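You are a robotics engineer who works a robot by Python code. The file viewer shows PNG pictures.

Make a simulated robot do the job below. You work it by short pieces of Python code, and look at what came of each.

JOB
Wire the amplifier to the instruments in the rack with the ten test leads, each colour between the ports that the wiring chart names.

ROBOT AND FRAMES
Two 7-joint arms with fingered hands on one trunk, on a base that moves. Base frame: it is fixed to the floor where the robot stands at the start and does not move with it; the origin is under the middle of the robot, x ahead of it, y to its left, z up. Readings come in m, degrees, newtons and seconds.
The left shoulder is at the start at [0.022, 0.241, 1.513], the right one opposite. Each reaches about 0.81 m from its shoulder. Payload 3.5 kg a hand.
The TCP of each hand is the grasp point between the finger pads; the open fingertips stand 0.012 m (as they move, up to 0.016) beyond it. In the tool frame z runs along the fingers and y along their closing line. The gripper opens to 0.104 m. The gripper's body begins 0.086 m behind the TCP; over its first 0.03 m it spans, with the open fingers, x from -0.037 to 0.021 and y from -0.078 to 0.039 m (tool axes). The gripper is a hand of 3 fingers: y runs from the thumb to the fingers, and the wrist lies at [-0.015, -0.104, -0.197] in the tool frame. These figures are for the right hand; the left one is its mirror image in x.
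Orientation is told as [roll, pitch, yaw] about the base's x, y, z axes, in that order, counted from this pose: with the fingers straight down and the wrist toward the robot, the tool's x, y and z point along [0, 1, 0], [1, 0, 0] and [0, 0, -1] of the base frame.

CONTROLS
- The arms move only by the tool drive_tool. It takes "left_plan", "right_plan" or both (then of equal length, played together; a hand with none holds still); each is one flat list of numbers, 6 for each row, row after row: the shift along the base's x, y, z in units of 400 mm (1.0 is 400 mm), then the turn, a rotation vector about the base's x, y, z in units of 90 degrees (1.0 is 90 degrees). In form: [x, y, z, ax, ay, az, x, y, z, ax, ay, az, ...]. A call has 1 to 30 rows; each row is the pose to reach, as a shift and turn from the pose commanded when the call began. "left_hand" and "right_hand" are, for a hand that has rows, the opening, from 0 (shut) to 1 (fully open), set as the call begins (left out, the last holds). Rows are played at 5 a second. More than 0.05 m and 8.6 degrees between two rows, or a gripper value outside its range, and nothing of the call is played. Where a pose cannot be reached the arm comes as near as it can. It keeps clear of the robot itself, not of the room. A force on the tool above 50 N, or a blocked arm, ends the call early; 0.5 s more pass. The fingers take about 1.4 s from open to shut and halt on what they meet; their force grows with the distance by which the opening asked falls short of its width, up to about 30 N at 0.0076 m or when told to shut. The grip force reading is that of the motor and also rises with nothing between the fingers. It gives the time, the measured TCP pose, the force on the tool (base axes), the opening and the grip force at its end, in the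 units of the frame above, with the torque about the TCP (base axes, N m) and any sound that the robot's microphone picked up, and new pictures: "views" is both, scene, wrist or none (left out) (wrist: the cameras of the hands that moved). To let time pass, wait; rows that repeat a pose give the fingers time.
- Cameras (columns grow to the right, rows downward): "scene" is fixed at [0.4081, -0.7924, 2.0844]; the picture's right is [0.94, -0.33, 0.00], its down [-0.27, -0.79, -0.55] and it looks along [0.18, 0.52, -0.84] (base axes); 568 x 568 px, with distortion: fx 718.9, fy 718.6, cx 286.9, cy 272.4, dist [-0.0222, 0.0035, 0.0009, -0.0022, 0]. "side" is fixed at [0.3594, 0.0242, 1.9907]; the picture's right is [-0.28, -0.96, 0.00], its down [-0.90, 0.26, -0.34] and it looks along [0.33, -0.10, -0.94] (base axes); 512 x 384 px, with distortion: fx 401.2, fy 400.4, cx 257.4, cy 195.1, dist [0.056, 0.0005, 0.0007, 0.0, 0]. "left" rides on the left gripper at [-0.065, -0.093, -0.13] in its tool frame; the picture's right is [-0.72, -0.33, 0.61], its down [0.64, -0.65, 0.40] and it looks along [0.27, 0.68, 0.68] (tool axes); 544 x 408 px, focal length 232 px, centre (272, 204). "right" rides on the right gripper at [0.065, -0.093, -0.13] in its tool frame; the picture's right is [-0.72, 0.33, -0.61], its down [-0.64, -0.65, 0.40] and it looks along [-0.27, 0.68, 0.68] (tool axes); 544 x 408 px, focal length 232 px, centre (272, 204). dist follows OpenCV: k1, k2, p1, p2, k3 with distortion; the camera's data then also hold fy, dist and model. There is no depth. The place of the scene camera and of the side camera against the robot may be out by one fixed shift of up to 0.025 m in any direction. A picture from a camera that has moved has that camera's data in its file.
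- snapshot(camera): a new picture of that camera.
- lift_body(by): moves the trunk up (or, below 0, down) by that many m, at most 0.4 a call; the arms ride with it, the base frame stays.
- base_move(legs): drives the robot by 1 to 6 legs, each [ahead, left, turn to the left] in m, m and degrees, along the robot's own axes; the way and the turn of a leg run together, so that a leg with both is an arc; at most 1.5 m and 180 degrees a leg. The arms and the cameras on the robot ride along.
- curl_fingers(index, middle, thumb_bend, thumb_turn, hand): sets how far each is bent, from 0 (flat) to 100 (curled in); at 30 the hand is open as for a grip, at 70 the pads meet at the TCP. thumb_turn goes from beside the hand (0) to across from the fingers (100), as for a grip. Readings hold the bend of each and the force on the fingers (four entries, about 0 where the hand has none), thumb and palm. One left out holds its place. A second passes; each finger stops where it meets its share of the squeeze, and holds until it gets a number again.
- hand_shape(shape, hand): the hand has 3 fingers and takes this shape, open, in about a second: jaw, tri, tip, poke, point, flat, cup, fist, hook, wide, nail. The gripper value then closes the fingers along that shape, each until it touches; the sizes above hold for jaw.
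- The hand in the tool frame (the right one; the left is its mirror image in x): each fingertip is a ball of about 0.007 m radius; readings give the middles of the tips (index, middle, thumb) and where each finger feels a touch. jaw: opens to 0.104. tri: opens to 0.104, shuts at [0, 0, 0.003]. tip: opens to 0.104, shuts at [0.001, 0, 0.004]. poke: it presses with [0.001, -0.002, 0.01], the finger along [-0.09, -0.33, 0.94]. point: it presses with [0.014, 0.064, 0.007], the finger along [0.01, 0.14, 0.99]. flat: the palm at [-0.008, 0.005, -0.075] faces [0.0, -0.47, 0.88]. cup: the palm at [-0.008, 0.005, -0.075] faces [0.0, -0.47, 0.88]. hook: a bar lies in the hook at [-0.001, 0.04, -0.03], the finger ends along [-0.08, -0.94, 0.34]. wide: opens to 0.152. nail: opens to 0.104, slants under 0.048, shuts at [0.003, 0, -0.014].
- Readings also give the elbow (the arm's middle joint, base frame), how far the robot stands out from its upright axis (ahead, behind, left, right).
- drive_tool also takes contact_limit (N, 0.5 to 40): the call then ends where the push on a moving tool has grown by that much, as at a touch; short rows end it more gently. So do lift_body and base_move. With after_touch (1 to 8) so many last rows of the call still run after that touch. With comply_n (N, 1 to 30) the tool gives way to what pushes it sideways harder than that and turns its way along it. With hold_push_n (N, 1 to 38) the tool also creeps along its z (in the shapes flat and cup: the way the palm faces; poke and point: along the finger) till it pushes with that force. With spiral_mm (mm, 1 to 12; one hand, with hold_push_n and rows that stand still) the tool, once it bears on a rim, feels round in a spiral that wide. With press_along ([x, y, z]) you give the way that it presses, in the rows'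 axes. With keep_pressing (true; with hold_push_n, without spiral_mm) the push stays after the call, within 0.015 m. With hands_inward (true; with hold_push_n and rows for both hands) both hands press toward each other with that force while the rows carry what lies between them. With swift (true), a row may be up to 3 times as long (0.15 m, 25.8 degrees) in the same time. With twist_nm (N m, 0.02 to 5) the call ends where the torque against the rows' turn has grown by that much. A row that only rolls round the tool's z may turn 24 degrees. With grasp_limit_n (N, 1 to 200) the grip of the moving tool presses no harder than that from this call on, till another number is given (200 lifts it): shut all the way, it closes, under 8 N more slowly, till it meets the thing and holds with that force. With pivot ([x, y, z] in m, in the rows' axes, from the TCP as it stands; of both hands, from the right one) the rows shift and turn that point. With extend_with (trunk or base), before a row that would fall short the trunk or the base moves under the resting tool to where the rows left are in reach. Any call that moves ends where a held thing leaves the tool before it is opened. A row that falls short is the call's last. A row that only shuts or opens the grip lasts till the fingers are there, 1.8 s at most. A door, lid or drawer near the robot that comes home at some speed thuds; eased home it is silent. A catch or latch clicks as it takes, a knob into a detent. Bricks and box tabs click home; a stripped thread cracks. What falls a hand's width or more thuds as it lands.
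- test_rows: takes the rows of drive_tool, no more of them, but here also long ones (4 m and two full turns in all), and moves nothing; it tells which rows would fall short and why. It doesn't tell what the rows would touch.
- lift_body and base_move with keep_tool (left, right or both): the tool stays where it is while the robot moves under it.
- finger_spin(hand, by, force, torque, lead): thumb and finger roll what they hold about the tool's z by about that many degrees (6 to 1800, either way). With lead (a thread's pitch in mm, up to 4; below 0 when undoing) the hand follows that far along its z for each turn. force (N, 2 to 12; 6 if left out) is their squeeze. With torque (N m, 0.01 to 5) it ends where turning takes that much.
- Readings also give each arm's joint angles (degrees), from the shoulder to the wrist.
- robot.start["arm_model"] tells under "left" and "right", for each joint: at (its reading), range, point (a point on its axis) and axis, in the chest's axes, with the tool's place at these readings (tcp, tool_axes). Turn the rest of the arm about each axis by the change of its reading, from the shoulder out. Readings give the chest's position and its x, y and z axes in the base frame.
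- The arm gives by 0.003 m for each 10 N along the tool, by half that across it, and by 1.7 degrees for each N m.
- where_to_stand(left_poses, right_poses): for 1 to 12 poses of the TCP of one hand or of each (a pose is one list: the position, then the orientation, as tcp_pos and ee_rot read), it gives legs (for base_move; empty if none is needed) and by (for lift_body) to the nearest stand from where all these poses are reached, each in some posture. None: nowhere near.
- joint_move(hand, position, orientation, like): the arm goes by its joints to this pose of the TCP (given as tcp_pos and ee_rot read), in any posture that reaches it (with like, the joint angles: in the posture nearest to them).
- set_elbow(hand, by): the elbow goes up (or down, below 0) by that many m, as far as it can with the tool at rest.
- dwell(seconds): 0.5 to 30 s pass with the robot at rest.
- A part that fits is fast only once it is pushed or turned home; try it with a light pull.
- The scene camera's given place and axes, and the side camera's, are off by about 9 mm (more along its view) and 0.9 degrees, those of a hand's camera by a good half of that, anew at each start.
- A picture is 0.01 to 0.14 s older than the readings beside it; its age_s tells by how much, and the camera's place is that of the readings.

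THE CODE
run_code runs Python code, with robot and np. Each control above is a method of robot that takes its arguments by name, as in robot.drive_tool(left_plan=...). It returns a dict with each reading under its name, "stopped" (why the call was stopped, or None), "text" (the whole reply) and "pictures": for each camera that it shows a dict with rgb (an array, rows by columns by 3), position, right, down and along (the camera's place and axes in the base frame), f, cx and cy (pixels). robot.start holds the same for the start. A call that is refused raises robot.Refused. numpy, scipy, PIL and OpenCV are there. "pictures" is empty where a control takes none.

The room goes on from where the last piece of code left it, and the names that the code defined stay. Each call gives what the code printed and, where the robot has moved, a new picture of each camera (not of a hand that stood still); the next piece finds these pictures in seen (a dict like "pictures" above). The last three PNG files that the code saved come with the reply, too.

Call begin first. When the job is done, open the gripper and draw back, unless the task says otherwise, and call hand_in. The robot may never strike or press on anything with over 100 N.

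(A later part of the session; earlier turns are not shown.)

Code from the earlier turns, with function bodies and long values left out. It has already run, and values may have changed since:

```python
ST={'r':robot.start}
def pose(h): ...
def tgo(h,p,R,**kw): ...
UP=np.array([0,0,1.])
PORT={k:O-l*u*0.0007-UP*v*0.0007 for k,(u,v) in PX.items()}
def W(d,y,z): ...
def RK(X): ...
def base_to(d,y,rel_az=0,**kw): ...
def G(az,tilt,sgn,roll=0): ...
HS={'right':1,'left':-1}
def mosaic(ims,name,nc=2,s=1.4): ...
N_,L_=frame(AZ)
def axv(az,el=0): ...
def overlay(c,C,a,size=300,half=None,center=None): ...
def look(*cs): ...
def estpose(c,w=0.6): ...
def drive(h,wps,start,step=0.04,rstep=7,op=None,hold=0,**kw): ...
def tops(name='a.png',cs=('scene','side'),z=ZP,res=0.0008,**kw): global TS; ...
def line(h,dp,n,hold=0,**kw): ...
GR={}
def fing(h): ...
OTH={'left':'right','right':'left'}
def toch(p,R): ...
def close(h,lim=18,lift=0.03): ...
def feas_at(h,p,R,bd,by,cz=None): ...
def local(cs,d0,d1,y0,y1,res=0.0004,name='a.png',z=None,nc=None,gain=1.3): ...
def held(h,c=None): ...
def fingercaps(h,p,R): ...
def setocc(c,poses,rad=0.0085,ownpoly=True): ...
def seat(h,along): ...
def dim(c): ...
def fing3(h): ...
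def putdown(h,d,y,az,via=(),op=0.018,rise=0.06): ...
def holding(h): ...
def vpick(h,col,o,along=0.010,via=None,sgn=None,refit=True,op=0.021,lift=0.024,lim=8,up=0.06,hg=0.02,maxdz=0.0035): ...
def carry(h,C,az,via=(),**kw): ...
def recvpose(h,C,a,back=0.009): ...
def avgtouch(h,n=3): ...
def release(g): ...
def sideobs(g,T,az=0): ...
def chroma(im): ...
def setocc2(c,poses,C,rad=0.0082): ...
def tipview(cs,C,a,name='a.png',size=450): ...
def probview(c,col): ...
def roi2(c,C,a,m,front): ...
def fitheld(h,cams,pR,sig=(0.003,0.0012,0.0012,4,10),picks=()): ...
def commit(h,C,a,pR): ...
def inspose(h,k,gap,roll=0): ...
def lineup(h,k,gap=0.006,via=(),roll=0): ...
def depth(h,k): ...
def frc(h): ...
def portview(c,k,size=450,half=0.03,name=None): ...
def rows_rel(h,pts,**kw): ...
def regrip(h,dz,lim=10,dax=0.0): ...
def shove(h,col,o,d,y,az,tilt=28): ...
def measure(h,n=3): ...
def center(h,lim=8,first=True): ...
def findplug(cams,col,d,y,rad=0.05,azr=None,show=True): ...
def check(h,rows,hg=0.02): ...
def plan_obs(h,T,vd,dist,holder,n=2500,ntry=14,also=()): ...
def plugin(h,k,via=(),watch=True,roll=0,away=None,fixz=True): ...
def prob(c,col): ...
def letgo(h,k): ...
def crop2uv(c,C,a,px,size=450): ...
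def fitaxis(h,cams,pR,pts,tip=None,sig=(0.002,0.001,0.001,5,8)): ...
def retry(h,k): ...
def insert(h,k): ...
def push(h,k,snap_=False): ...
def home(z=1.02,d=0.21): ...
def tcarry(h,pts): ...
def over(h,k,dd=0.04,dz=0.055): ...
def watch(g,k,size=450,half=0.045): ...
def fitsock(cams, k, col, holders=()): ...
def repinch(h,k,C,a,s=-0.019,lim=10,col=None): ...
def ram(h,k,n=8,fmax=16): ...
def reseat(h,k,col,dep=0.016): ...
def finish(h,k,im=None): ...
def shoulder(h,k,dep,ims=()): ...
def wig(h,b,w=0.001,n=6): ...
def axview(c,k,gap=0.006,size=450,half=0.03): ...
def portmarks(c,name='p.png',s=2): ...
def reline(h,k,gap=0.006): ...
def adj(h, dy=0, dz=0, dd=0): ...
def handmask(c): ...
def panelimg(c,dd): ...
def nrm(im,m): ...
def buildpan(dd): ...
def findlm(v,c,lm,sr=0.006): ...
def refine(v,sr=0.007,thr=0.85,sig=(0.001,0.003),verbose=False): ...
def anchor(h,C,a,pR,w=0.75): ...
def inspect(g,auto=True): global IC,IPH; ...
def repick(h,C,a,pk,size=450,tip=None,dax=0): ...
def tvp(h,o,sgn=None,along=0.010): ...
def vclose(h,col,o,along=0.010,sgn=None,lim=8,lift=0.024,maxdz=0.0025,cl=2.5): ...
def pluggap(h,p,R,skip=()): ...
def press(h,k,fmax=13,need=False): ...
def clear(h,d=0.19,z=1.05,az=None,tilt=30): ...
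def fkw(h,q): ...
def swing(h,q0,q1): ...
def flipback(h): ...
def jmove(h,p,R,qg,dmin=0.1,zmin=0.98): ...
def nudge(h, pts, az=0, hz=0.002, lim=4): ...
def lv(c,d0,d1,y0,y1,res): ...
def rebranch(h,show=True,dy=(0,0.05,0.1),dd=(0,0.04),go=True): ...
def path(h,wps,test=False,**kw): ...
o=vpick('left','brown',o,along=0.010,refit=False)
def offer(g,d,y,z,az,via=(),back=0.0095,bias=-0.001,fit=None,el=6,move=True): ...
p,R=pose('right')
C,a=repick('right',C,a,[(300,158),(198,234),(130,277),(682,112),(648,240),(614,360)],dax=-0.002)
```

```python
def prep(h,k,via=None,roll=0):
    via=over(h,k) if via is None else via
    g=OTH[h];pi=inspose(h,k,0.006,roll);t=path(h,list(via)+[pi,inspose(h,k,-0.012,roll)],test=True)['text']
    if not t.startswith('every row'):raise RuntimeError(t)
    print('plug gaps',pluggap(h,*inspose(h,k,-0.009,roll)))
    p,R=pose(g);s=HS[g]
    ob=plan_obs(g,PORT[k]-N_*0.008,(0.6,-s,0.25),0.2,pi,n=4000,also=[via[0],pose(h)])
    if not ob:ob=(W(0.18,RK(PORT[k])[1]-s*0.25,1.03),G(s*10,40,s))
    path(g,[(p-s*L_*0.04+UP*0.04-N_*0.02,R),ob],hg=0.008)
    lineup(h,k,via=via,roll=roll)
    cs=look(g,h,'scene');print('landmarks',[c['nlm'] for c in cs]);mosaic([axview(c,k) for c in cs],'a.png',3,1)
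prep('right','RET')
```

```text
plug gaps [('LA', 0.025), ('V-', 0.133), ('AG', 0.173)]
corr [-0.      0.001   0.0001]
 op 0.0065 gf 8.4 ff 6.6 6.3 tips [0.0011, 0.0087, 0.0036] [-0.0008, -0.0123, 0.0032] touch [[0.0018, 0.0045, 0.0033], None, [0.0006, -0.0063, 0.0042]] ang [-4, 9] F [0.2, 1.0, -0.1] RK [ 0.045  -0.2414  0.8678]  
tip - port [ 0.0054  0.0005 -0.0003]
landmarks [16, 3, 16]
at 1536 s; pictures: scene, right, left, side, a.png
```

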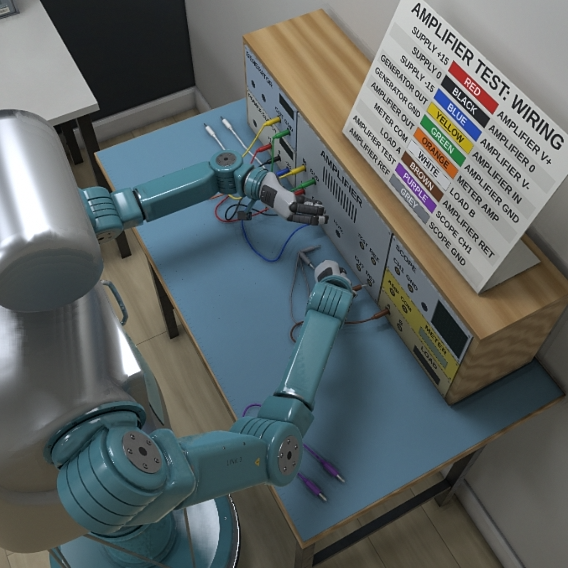

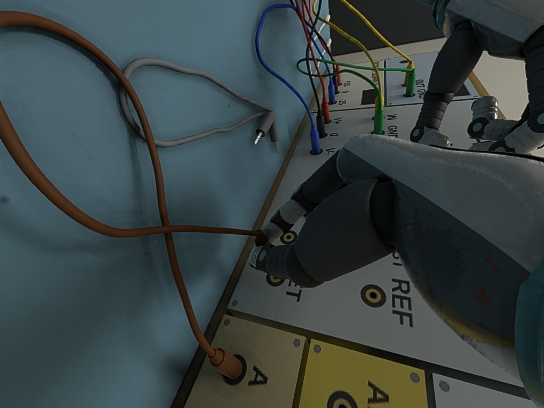

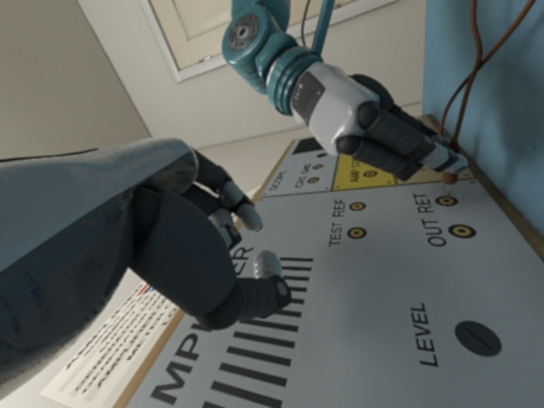

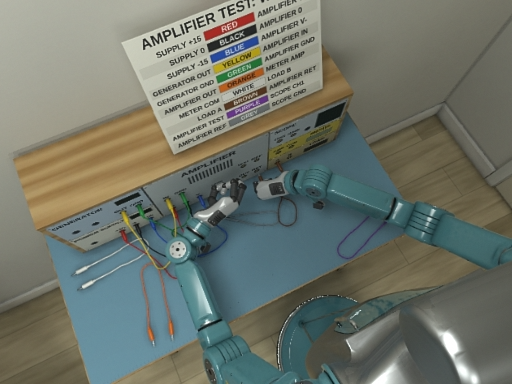

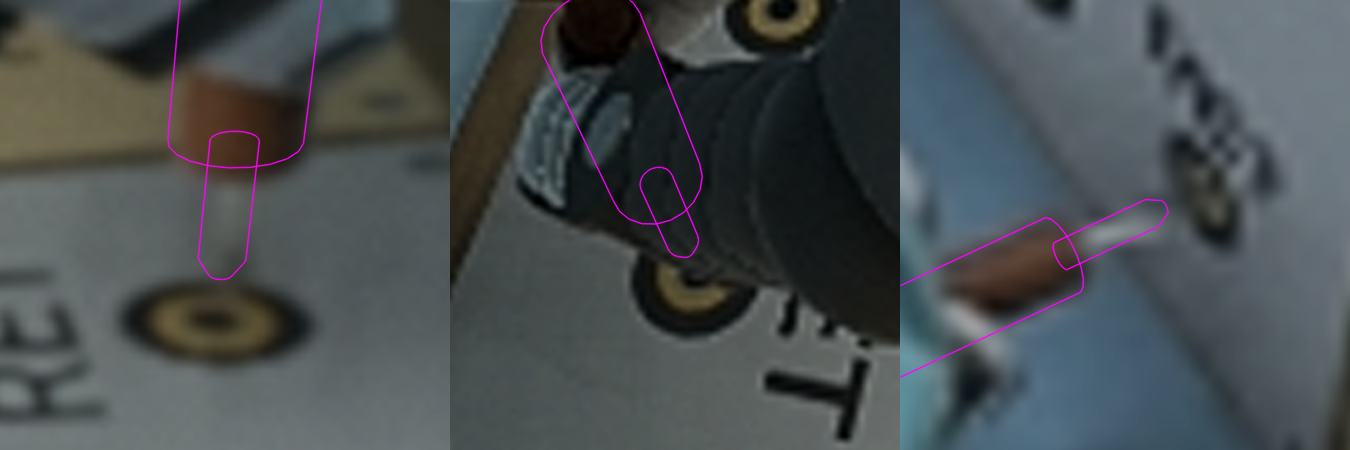

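```python
adj('right',dz=-0.0006,dd=-0.001)
finish('right','RET')
```

```text
first touch [-0.0043  0.0012 -0.0001] [0.  0.3 0.6] 
nudge [-0.0076 -0.0005 -0.0009] [2.6 0.7 0. ] [24, 24] 
 op 0.0 gf 4.2 ff 0.1 0.5 tips [0.0018, 0.0042, 0.004] [0.0003, -0.0069, 0.0028] touch [None, None, [-0.0013, -0.0032, 0.008]] ang None F [-0.62, -0.2, -0.09] RK [ 0.0469 -0.2434  0.8686]  
  press [-0.0071  0.0001 -0.0011] [ 5.6 -0.7  0.6] 0.0 6.3 
  press [-0.0095 -0.0001 -0.0011] [10.4 -2.6  1.9] 0.0 9.8 
  press [-0.0102 -0.0004  0.0003] [13.4 -1.5  1.6] 7.7 10.7 
  press [-0.0151 -0.0002  0.0025] [ 8.6 -0.6  1.2] 0.1 7.7 snap
  press [-0.0152 -0.0013  0.0013] [12.1 -1.2  2.6] 7.1 9.9 
  press [-0.0162  0.0001 -0.0007] [17.7 -2.3  3.4] 8.4 14.0 
SNAP
at 1564 s; pictures: scene, right, side, b.png
```

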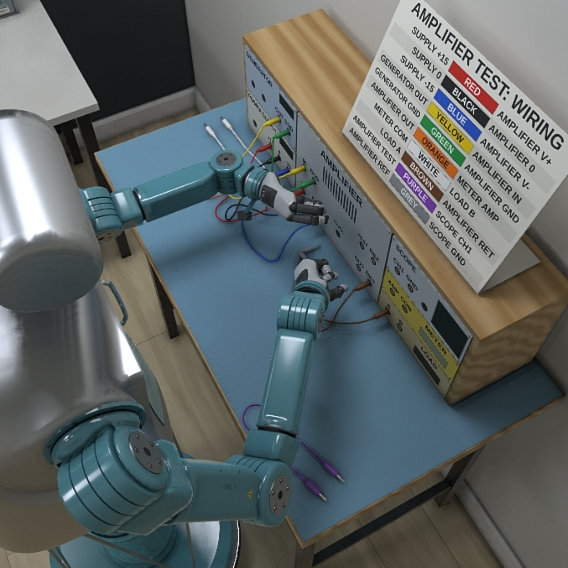

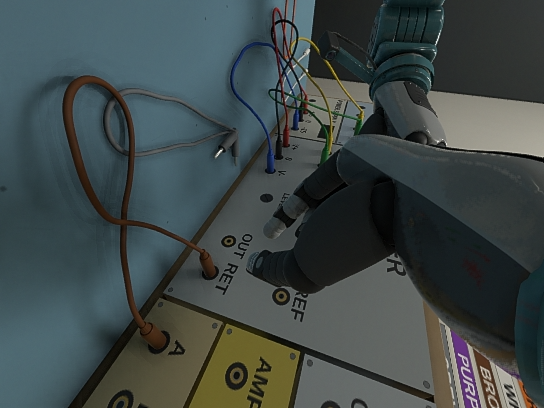

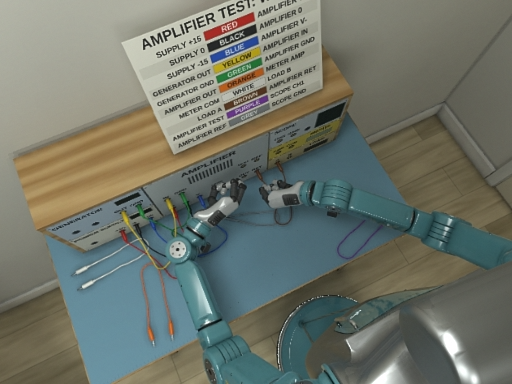

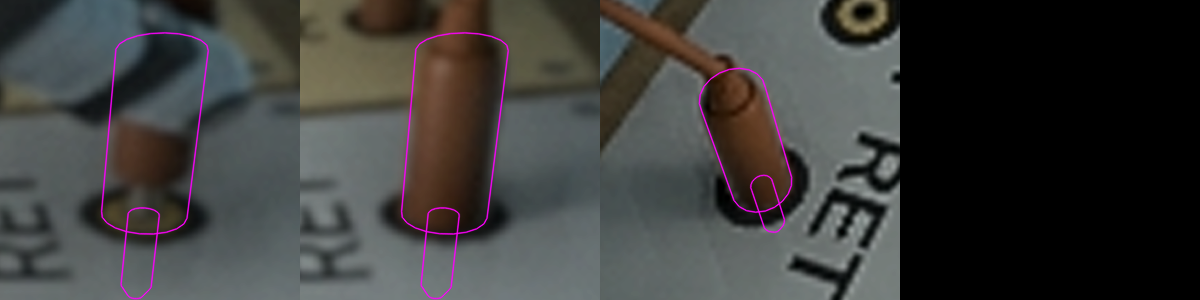

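```python
clear('left',z=1.02);clear('right',z=1.02)
tgo('left',W(0.24,-0.12,1.03),G(0,25,-1));tgo('right',W(0.24,-0.48,1.02),G(0,25,1))
base_to(0.64,-0.06)
tgo('left',W(0.24,0.22,0.96),G(80,0,-1))
TS=look('left','scene','side')
o=findplug(TS[:1],'orange',0.30,0.163,rad=0.015)
local(TS,0.0,0.35,0.40,0.0,res=0.0008)
p,R=tvp('left',o);print(path('left',[(W(0.28,0.2,0.95),G(125,0,-1)),(p+UP*0.06,R),(p,R)],test=True)['text'][:300])
```

```text
base [ 0.6445 -0.0607  0.    ] -0.30982452317452136 None
orange 0.83 d 0.3020 y 0.1608 z 0.8258 az 166.8 el -0.5 [('left', 0.94)]
(np.float64(13.144379939321567), array([  -5.0896,   -3.7552,  -18.8592,  110.0641,  -44.5611, -101.8556,   85.2807]))
every row is in reach
left fingertips at the last pose, as now bent (base frame): [[0.445, 0.263, 0.828], [0.432, 0.243, 0.862], [0.442, 0.227, 0.829]]
at 1575 s; pictures: scene, right, left, side, f.png, a.png
```

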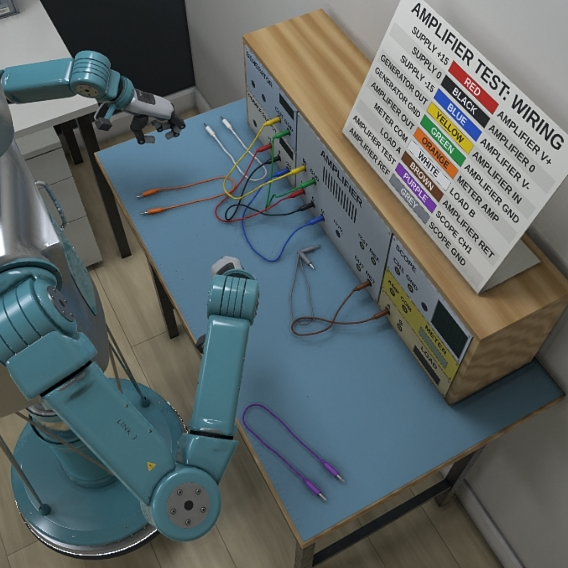

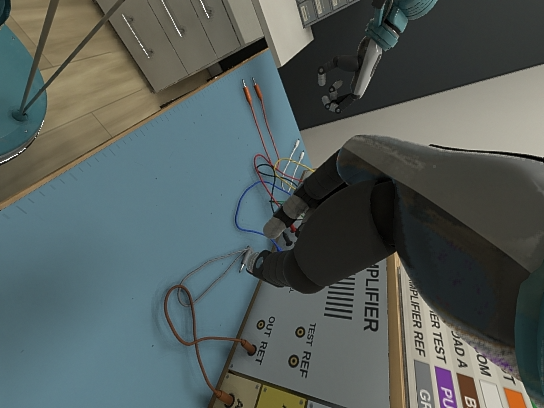

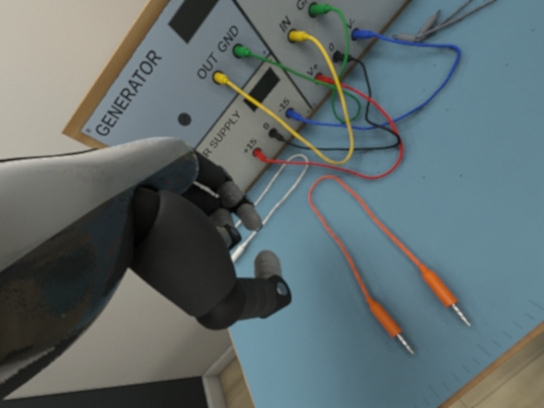

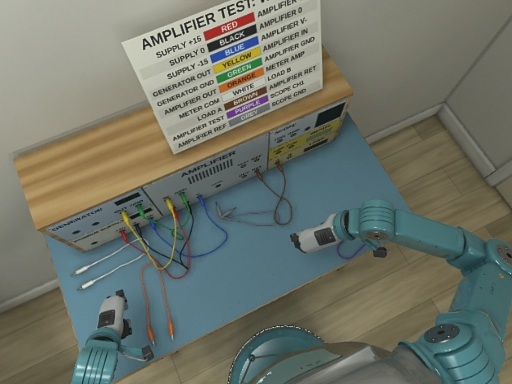

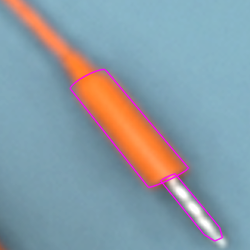

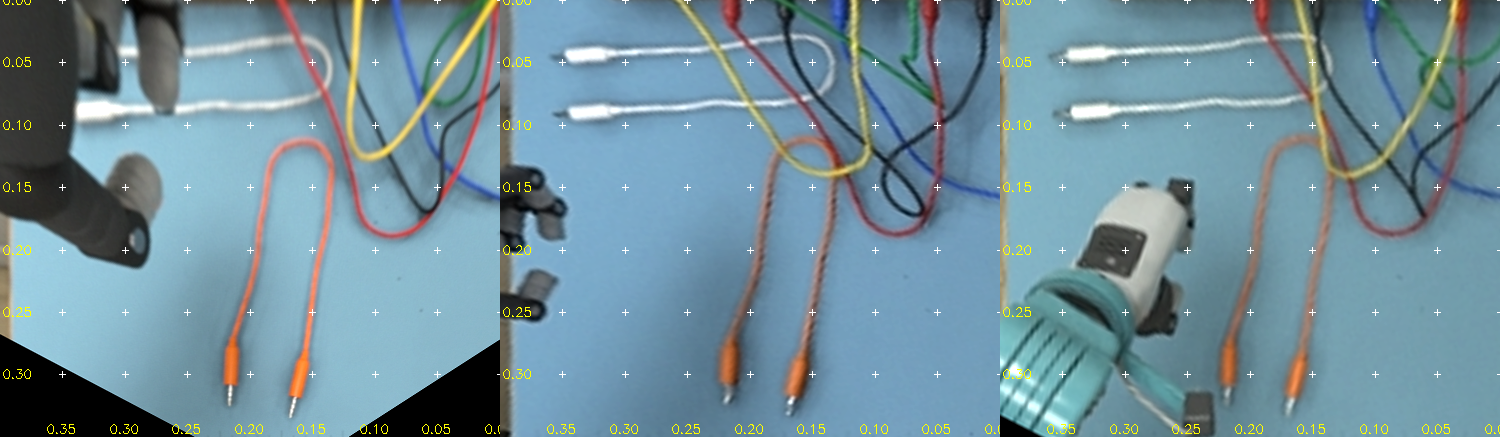

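```python
o=vpick('left','orange',o,along=0.010,refit=False,via=[(W(0.28,0.2,0.95),G(125,0,-1))])
pts=[(W(0.30,0.17,0.96),150),(W(0.29,0.17,1.03),100),(W(0.28,0.08,1.04),60)]
print(tcarry('left',pts)[:300])
carry('left',*pts[-1],via=pts[:-1],step=0.02);print(ST['r']['left_joint angles'])
tops()
```

```text
touch dz 0.0011 [[-0.0058, 0.013, -0.0071], None, None] True
 op 0.0061 gf 7.6 ff 6.0 6.0 tips [-0.0041, 0.0075, -0.0145] [-0.0023, -0.0125, -0.0159] touch [[-0.0038, 0.0046, -0.014], None, [-0.0023, -0.0069, -0.0148]] ang [10, 11] F [-0.1, 0.6, 0.6] RK [0.3143 0.1665 0.8366]  
left hand would fall short: row 7, 8, 9, 10, 11, 12, 13, 14, 15, 16, 17 (row 7: joint 4, 6 at its end (1 is at the shoulder); short by 0.006 m and 3.0 degrees; another posture of the arm reaches the last pose; with extend_with the robot looks for a place from which the rows are in reach)
left finger
Traceback (most recent call last):
  File "code176", line 5, in <module>
    carry('left',*pts[-1],via=pts[:-1],step=0.02);print(ST['r']['left_joint angles'])
    ~~~~~^^^^^^^^^^^^^^^^^^^^^^^^^^^^^^^^^^^^^^^^
  File "code51", line 33, in carry
    if not t.startswith('every row'):raise RuntimeError(t)
                                     ^^^^^^^^^^^^^^^^^^^^^
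RuntimeError: left hand would fall short: row 7, 8, 9, 10, 11, 12, 13, 14, 15, 16, 17 (row 7: joint 4, 6 at its end (1 is at the shoulder); short by 0.006 m and 3.0 degrees; another posture of the arm reaches the last pose; with extend_with the robot looks for a place from which the rows are in reach)
left fingertips at the last pose, as now bent (base frame): [[0.501, 0.175, 1.043], [0.496, 0.189, 1.088], [0.483, 0.182, 1.045]]
at 1585 s; pictures: scene, left, side
```

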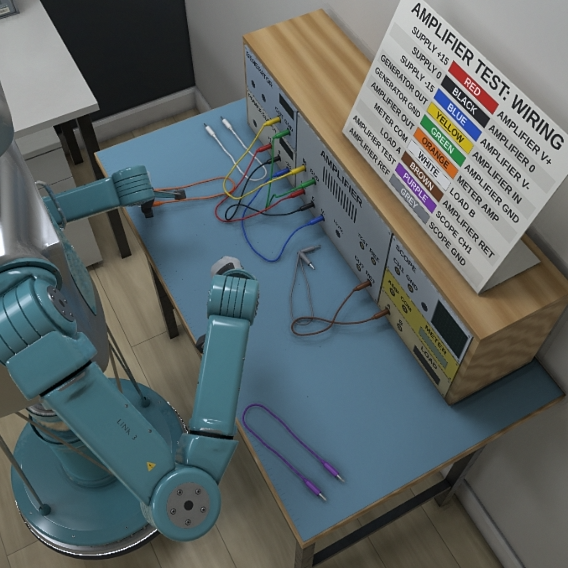

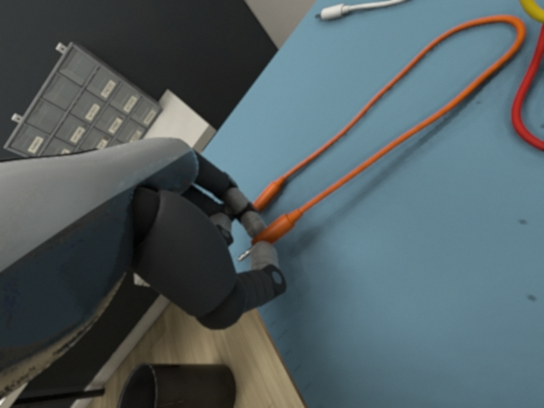

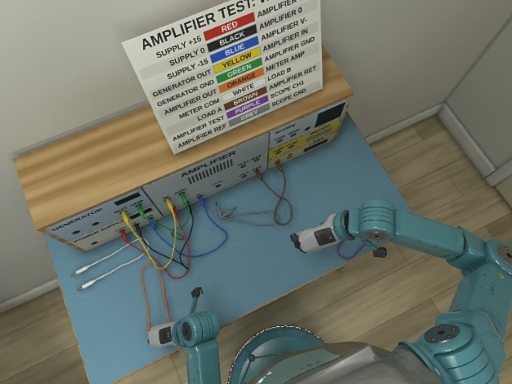

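```python
pts=[(W(0.29,0.15,0.895),125),(W(0.27,0.11,0.94),70),(W(0.26,0.04,0.99),40)]
print(tcarry('left',pts)[:300])
carry('left',*pts[-1],via=pts[:-1],step=0.02);print(ST['r']['left_joint angles'])
tops()
```

```text
every row is in reach
left fingertips at the last pose, as now bent (base frame): [[0.529, 0.134, 0.993], [0.529, 0.15, 1.038], [0.514, 0.148, 0.995]]
 op 0.006 gf 7.8 ff 5.7 5.9 tips [-0.0041, 0.0075, -0.0145] [-0.0023, -0.0125, -0.0159] touch [[-0.0037, 0.0042, -0.0138], None, [-0.0033, -0.0078, -0.015]] ang [12, 11] F [0.3, 0.8, -0.9] RK [0.2477 0.0473 0.9806]  
[27.5, 30.9, -32.1, 126.6, 44.4, -85.7, 2.5]
at 1590 s; pictures: scene, left, side, a.png
```

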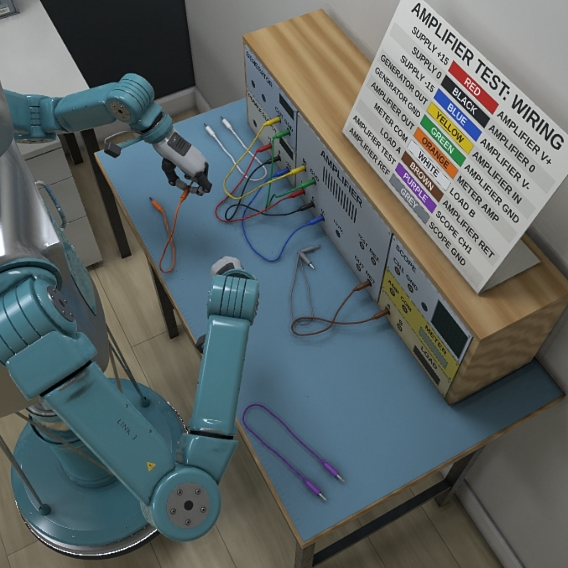

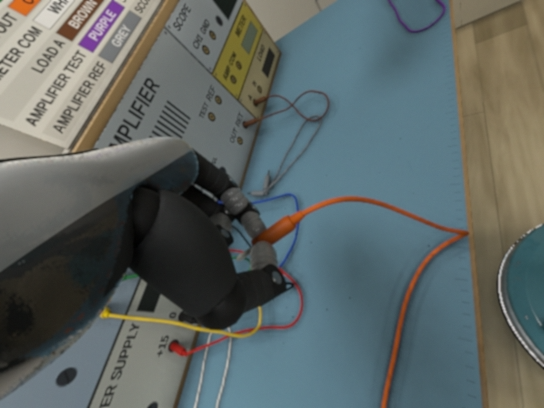

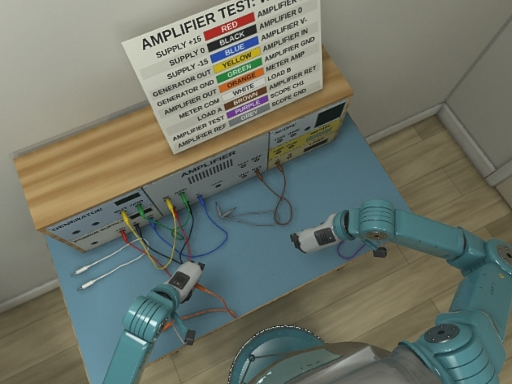

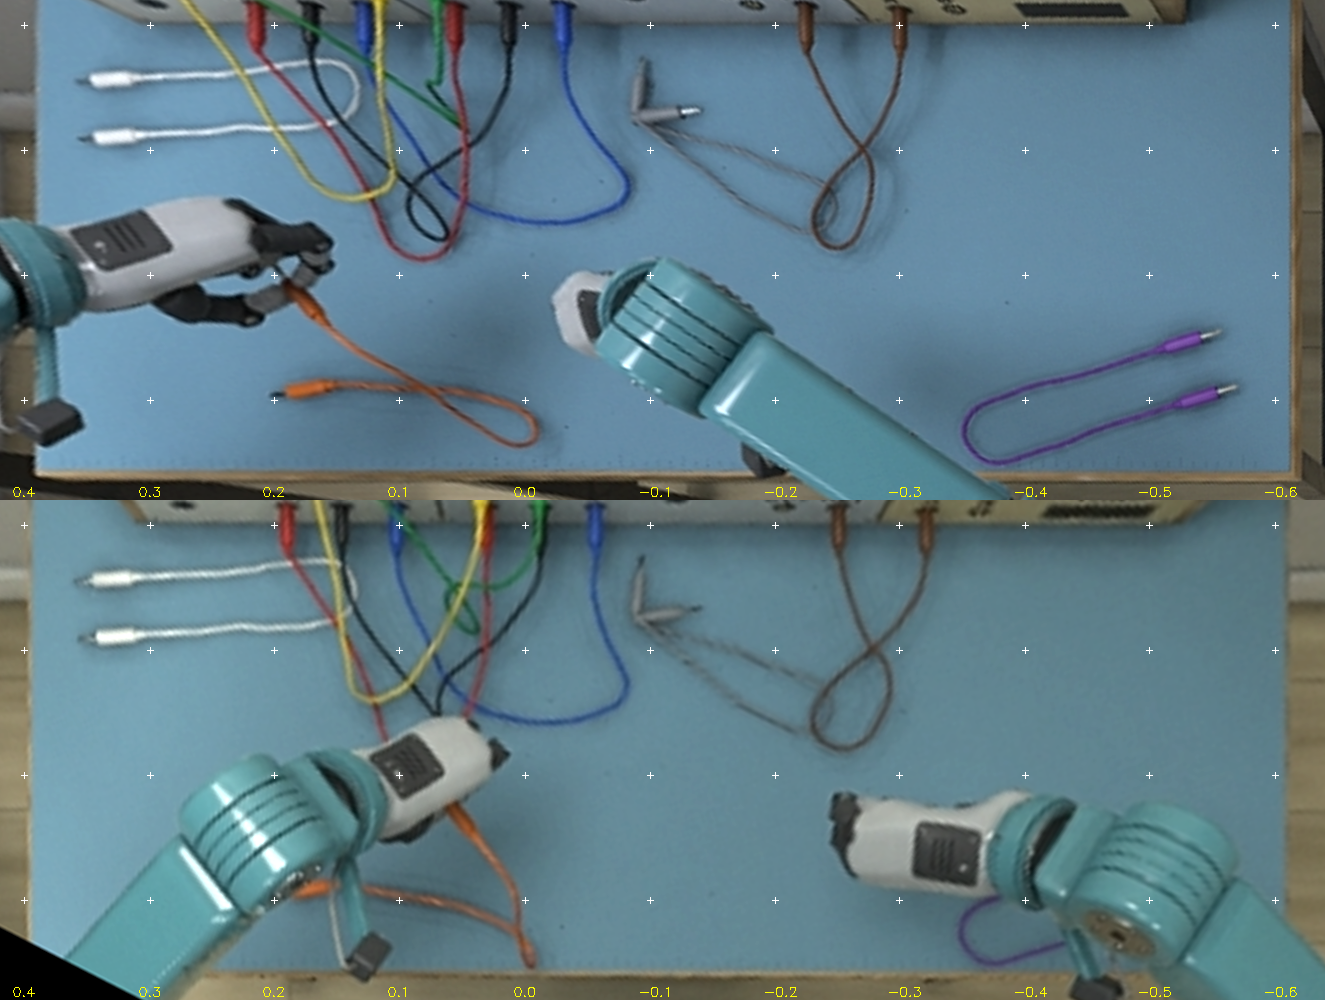

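```python
carry('left',W(0.22,0.0,0.99),30,step=0.02)
base_to(0.62,-0.27);fing('left')
tgo('right',W(0.22,-0.58,1.02),G(10,40,1))
pts=[(W(0.22,-0.30,0.99),25),(W(0.22,-0.38,0.98),25)]
print(tcarry('left',pts)[:200]);carry('left',*pts[-1],via=pts[:-1],step=0.02)
carry('left',W(0.17,-0.22,0.96),22,step=0.02)
tops()
```

```text
op 0.006 gf 7.9 ff 5.6 5.8 tips [-0.0041, 0.0075, -0.0145] [-0.0023, -0.0125, -0.0159] touch [[-0.0045, 0.0045, -0.0146], None, [-0.0036, -0.0069, -0.0149]] ang [-2, 10] F [-0.7, -0.9, -0.1] RK [0.2088 0.0056 0.9789]  
base [ 0.6184 -0.2716  0.    ] -0.10982452317452207 None
 op 0.0057 gf 8.2 ff 6.3 6.4 tips [-0.0041, 0.0075, -0.0145] [-0.0036, -0.0118, -0.0155] touch [[-0.003, 0.0029, -0.0129], None, [-0.0029, -0.0072, -0.0137]] ang [19, 21] F [-0.7, -0.1, -0.3] RK [ 0.1842 -0.2055  0.9789]  
every row is in reach
left fingertips at the last pose, as now bent (base frame): [[0.643, -0.274, 0.984], [0.647, -0.259, 1.029], [0.632, -0.257, 0.985]]
 op 0.0057 gf 8.2 ff 6.4 6.4 tips [-0.0041, 0.0075, -0.0145] [-0.0036, -0.0118, -0.0155] touch [[-0.0033, 0.0027, -0.013], None, [-0.0034, -0.0074, -0.0142]] ang [17, 16] F [-0.3, 0.1, 0.3] RK [ 0.2061 -0.3768  0.9697]  
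 op 0.0057 gf 7.8 ff 6.6 6.2 tips [-0.0041, 0.0075, -0.0145] [-0.0036, -0.0118, -0.0155] touch [[-0.003, 0.0028, -0.0132], None, [-0.0029, -0.0069, -0.0144]] ang [15, 13] F [-0.1, 0.5, -0.2] RK [ 0.1573 -0.2132  0.9518]
at 1602 s; pictures: scene, right, left, side, a.png
```

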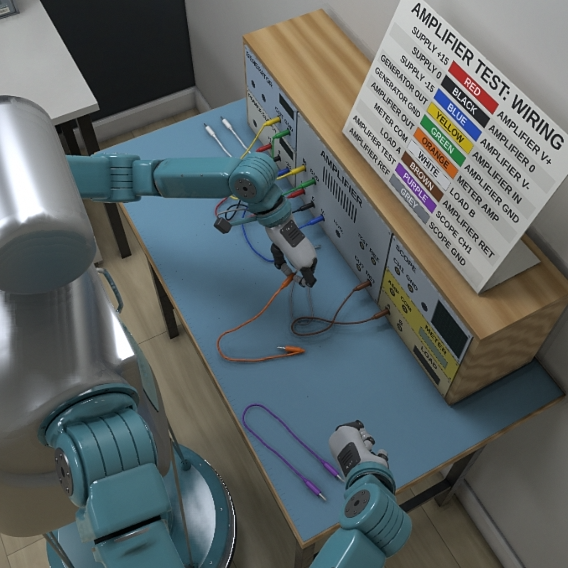

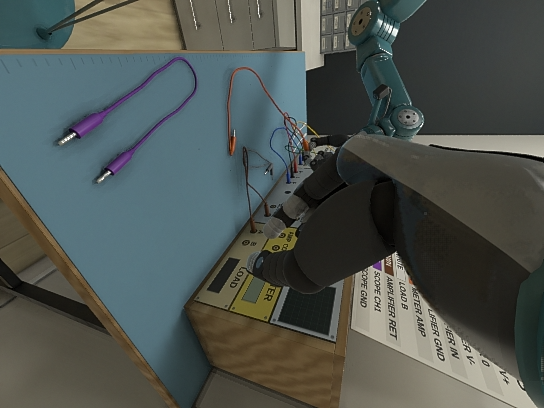

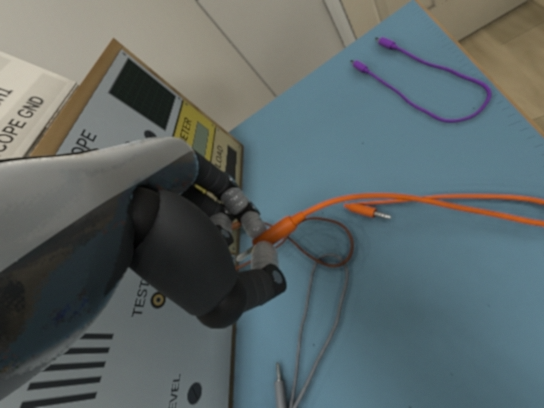

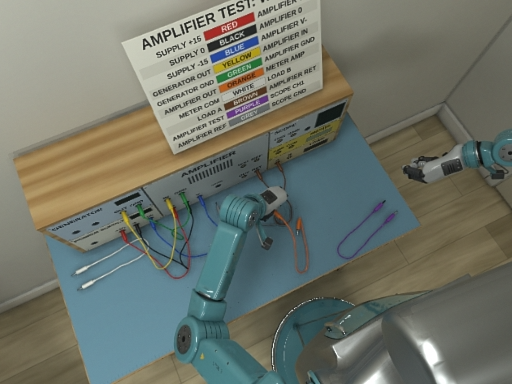

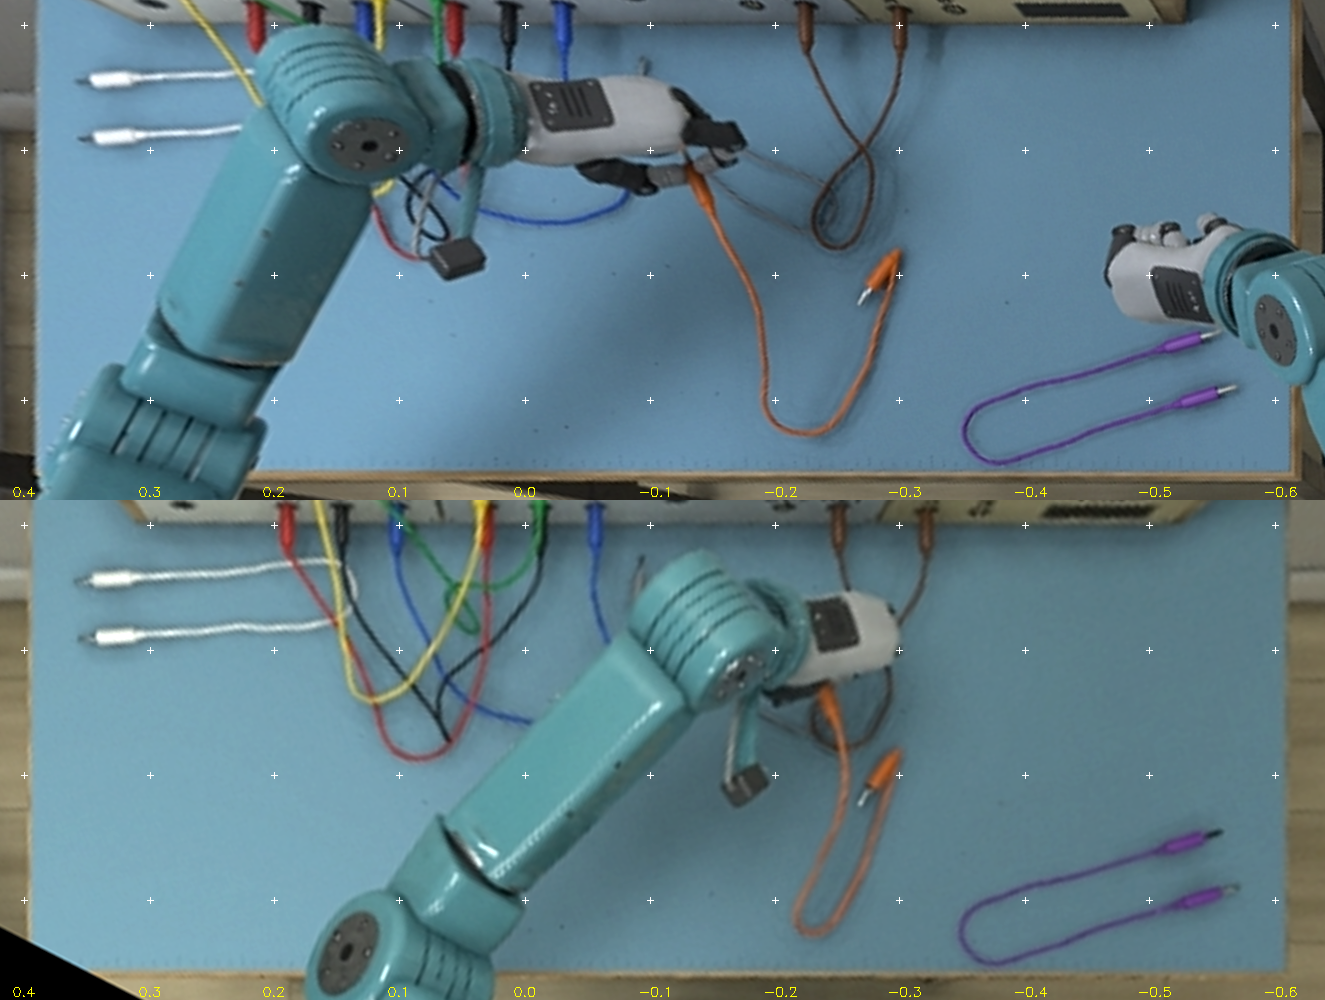

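```python
tgo('right',W(0.25,-0.42,1.03),G(15,45,1))
offer('left',0.16,-0.19,0.93,22)
C,a=inspect('left')
```

```text
op 0.0053 gf 8.5 ff 6.3 6.1 tips [-0.0041, 0.0075, -0.0145] [-0.0036, -0.0118, -0.0155] touch [[-0.0029, 0.0035, -0.0131], None, [-0.0024, -0.0054, -0.0143]] ang [19, 11] F [1.0, -0.6, -0.9] RK [ 0.1474 -0.1873  0.919 ]  
held fit [ 1.7 -0.8 -0.   1.1 -8.8] [('left', 0.05), ('right', 0.042)] tip [ 0.1301 -0.1777  0.9344] az 20.9 el 9.1
 off 0.9 7.2; off -2.2 6.7; off 1.0 7.4; off -0.4 7.9;
 op 0.0043 gf 8.3 ff 7.2 7.2 tips [0.001, 0.0087, 0.0032] [-0.0006, -0.0118, 0.0028] touch [[0.0, 0.0036, 0.0025], None, [0.001, -0.0061, 0.0039]] ang [-8, 11] F [0.4, 0.2, 1.2] RK [ 0.1705 -0.1941  0.9279]  
 op 0.0043 gf 8.5 ff 7.2 7.2 tips [0.001, 0.0087, 0.0032] [-0.0006, -0.0118, 0.0028] touch [[-0.0005, 0.0048, 0.0024], None, [0.002, -0.0065, 0.0048]] ang [-12, 21] F [0.7, 0.1, -0.4] RK [ 0.1704 -0.1943  0.9279]  
 off -0.8 8.4;landmarks 3 2 7
held fit [-1.3  1.8  1.4 -0.8  0.4] [('left', 0.051), ('left', 0.045)] tip [ 0.1322 -0.18    0.932 ] az 20.1 el 9.5
anchor shift mm [-1.6 -1.4]
at 1632 s; pictures: scene, right, left, side, o.png, a.png
```

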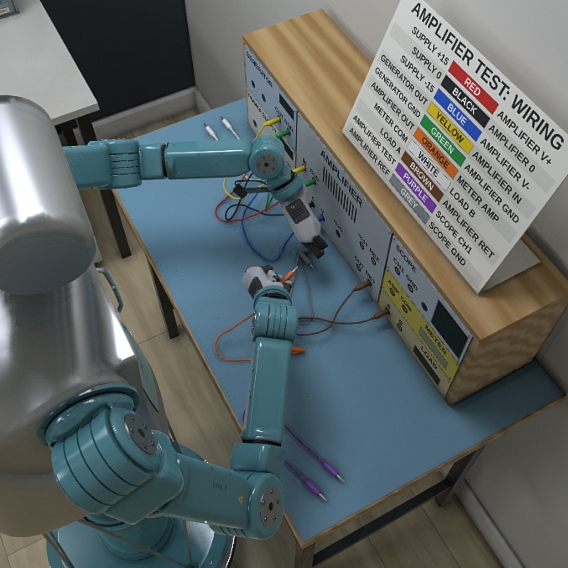

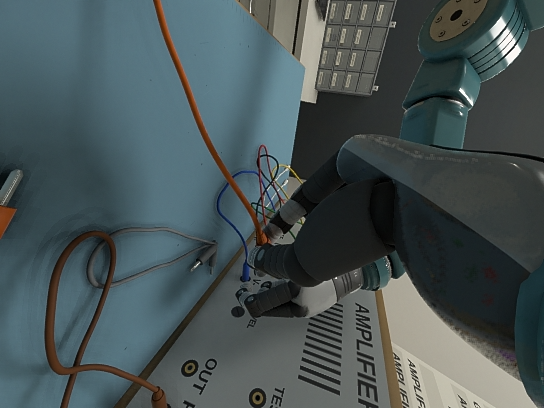

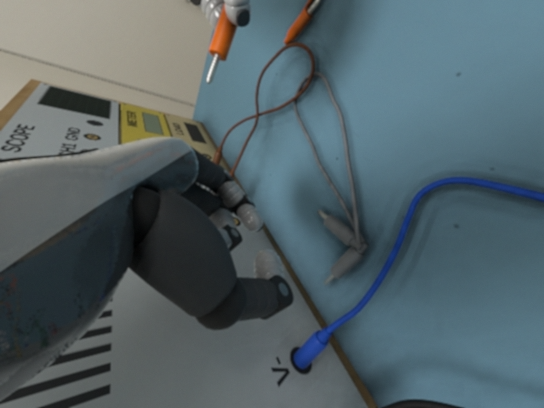

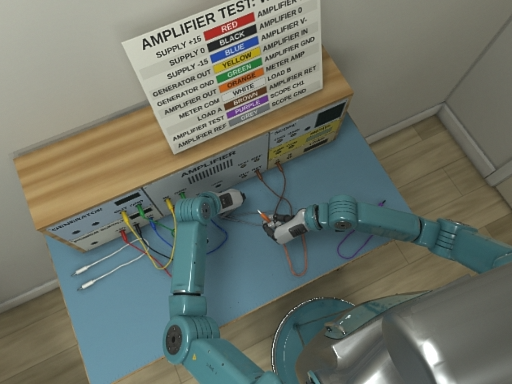

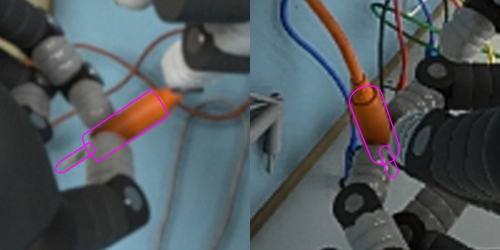

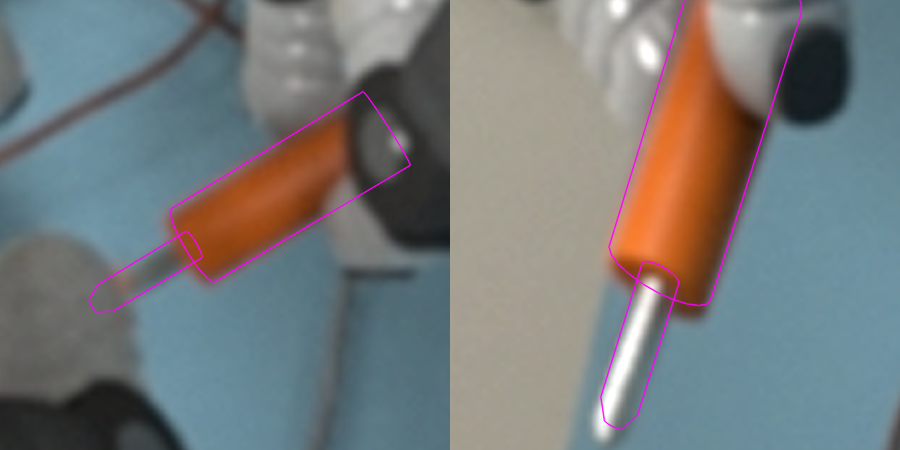

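```python
GR['right']['C']=GR['right']['C']+GR['right']['a']*0.001
prep('right','OUT')
```

```text
plug gaps [('RET', 0.004), ('LA', 0.056), ('V-', 0.094)]
corr [-0.0001 -0.0002  0.0003]
 op 0.0014 gf 8.2 ff 7.8 7.7 tips [0.0018, 0.0076, 0.0055] [0.0001, -0.0121, 0.0044] touch [[0.0013, 0.0038, 0.0035], None, [0.0007, -0.0072, 0.0046]] ang [-28, 2] F [0.5, -1.1, 0.0] RK [ 0.0476 -0.1996  0.8666]  
tip - port [ 0.0057  0.0008 -0.0003]
landmarks [11, 4, 16]
at 1638 s; pictures: scene, right, left, side, a.png
```

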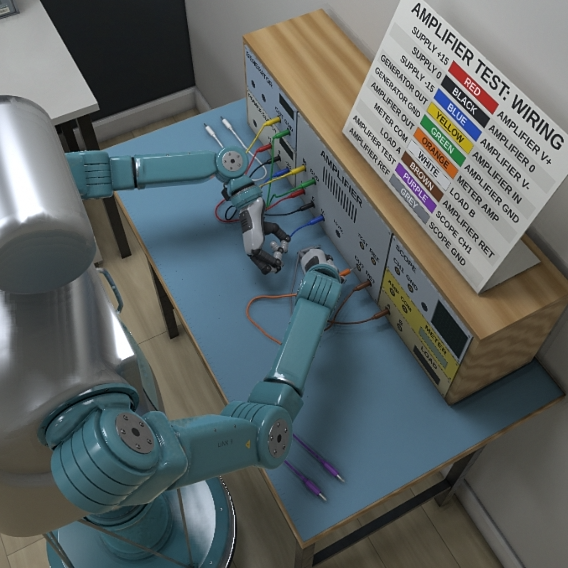

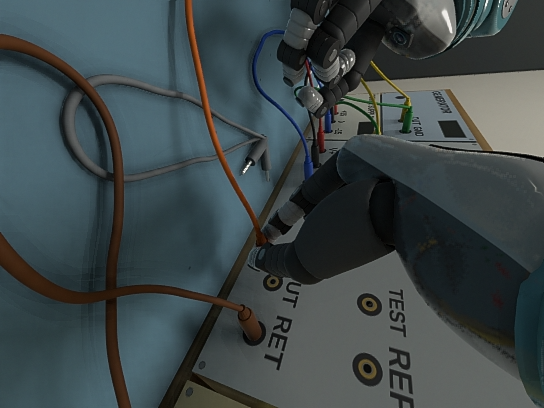

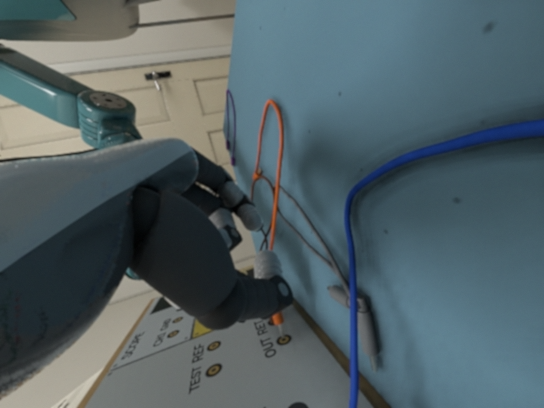

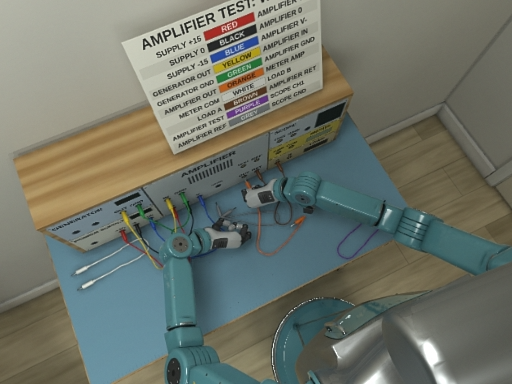

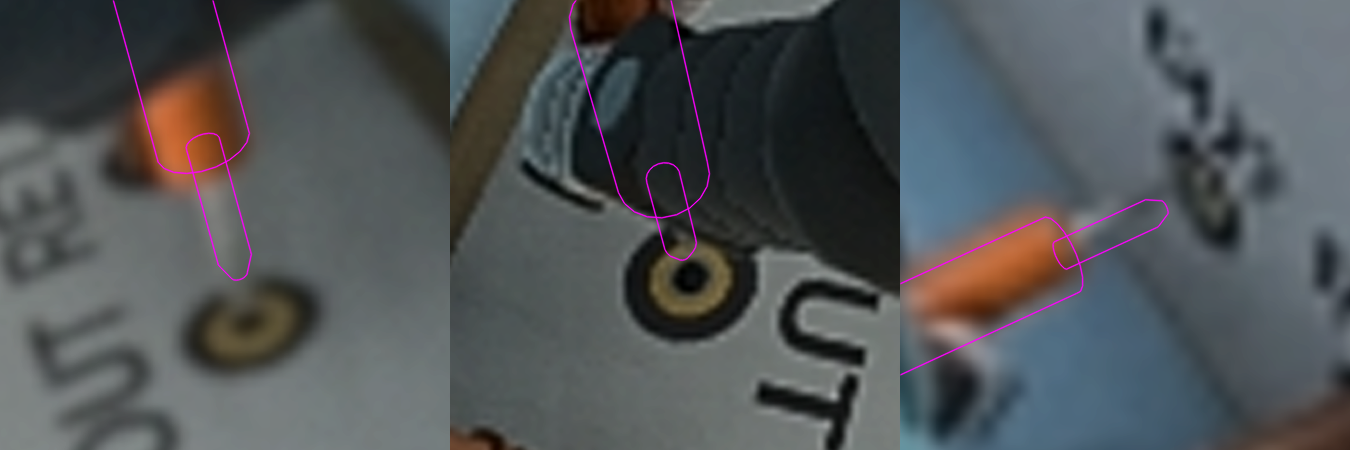

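```python
adj('right',dy=0.0021,dz=0.0003)
cs=look('left','right','scene');mosaic([axview(c,'OUT') for c in cs],'a.png',3,1)
finish('right','OUT')
```

```text
first touch [-0.0054  0.0009  0.0002] [0.9 0.2 0.6] 
nudge [-0.0092 -0.     -0.0006] [ 2.9 -0.8 -0.3] [-22, 10] 
 op 0.0 gf 5.2 ff 0.6 1.1 tips [0.002, 0.0029, 0.0045] [0.0009, -0.0064, 0.0035] touch [[-0.0012, 0.0008, 0.0059], None, [-0.0019, -0.0052, 0.0071]] ang [34, 72] F [-0.65, 0.0, 0.1] RK [ 0.0463 -0.2027  0.8666]  
  press [-0.0101  0.0007 -0.0001] [ 2.6 -0.5  0.9] 0.0 7.8 
  press [-0.0103  0.0007 -0.0001] [ 7.2 -0.5  1.7] 0.0 24.1 
  press [-0.0124 -0.0004  0.0016] [11.5 -1.2  1.4] 0.0 27.5 
  press [-0.0166 -0.0018  0.0005] [ 8.6 -1.   0.6] 0.0 24.3 snap
  press [-0.0166 -0.0008  0.0015] [14.2 -2.2  1.8] 0.1 30.3 
SNAP
at 1665 s; pictures: scene, right, side, a.png, b.png
```

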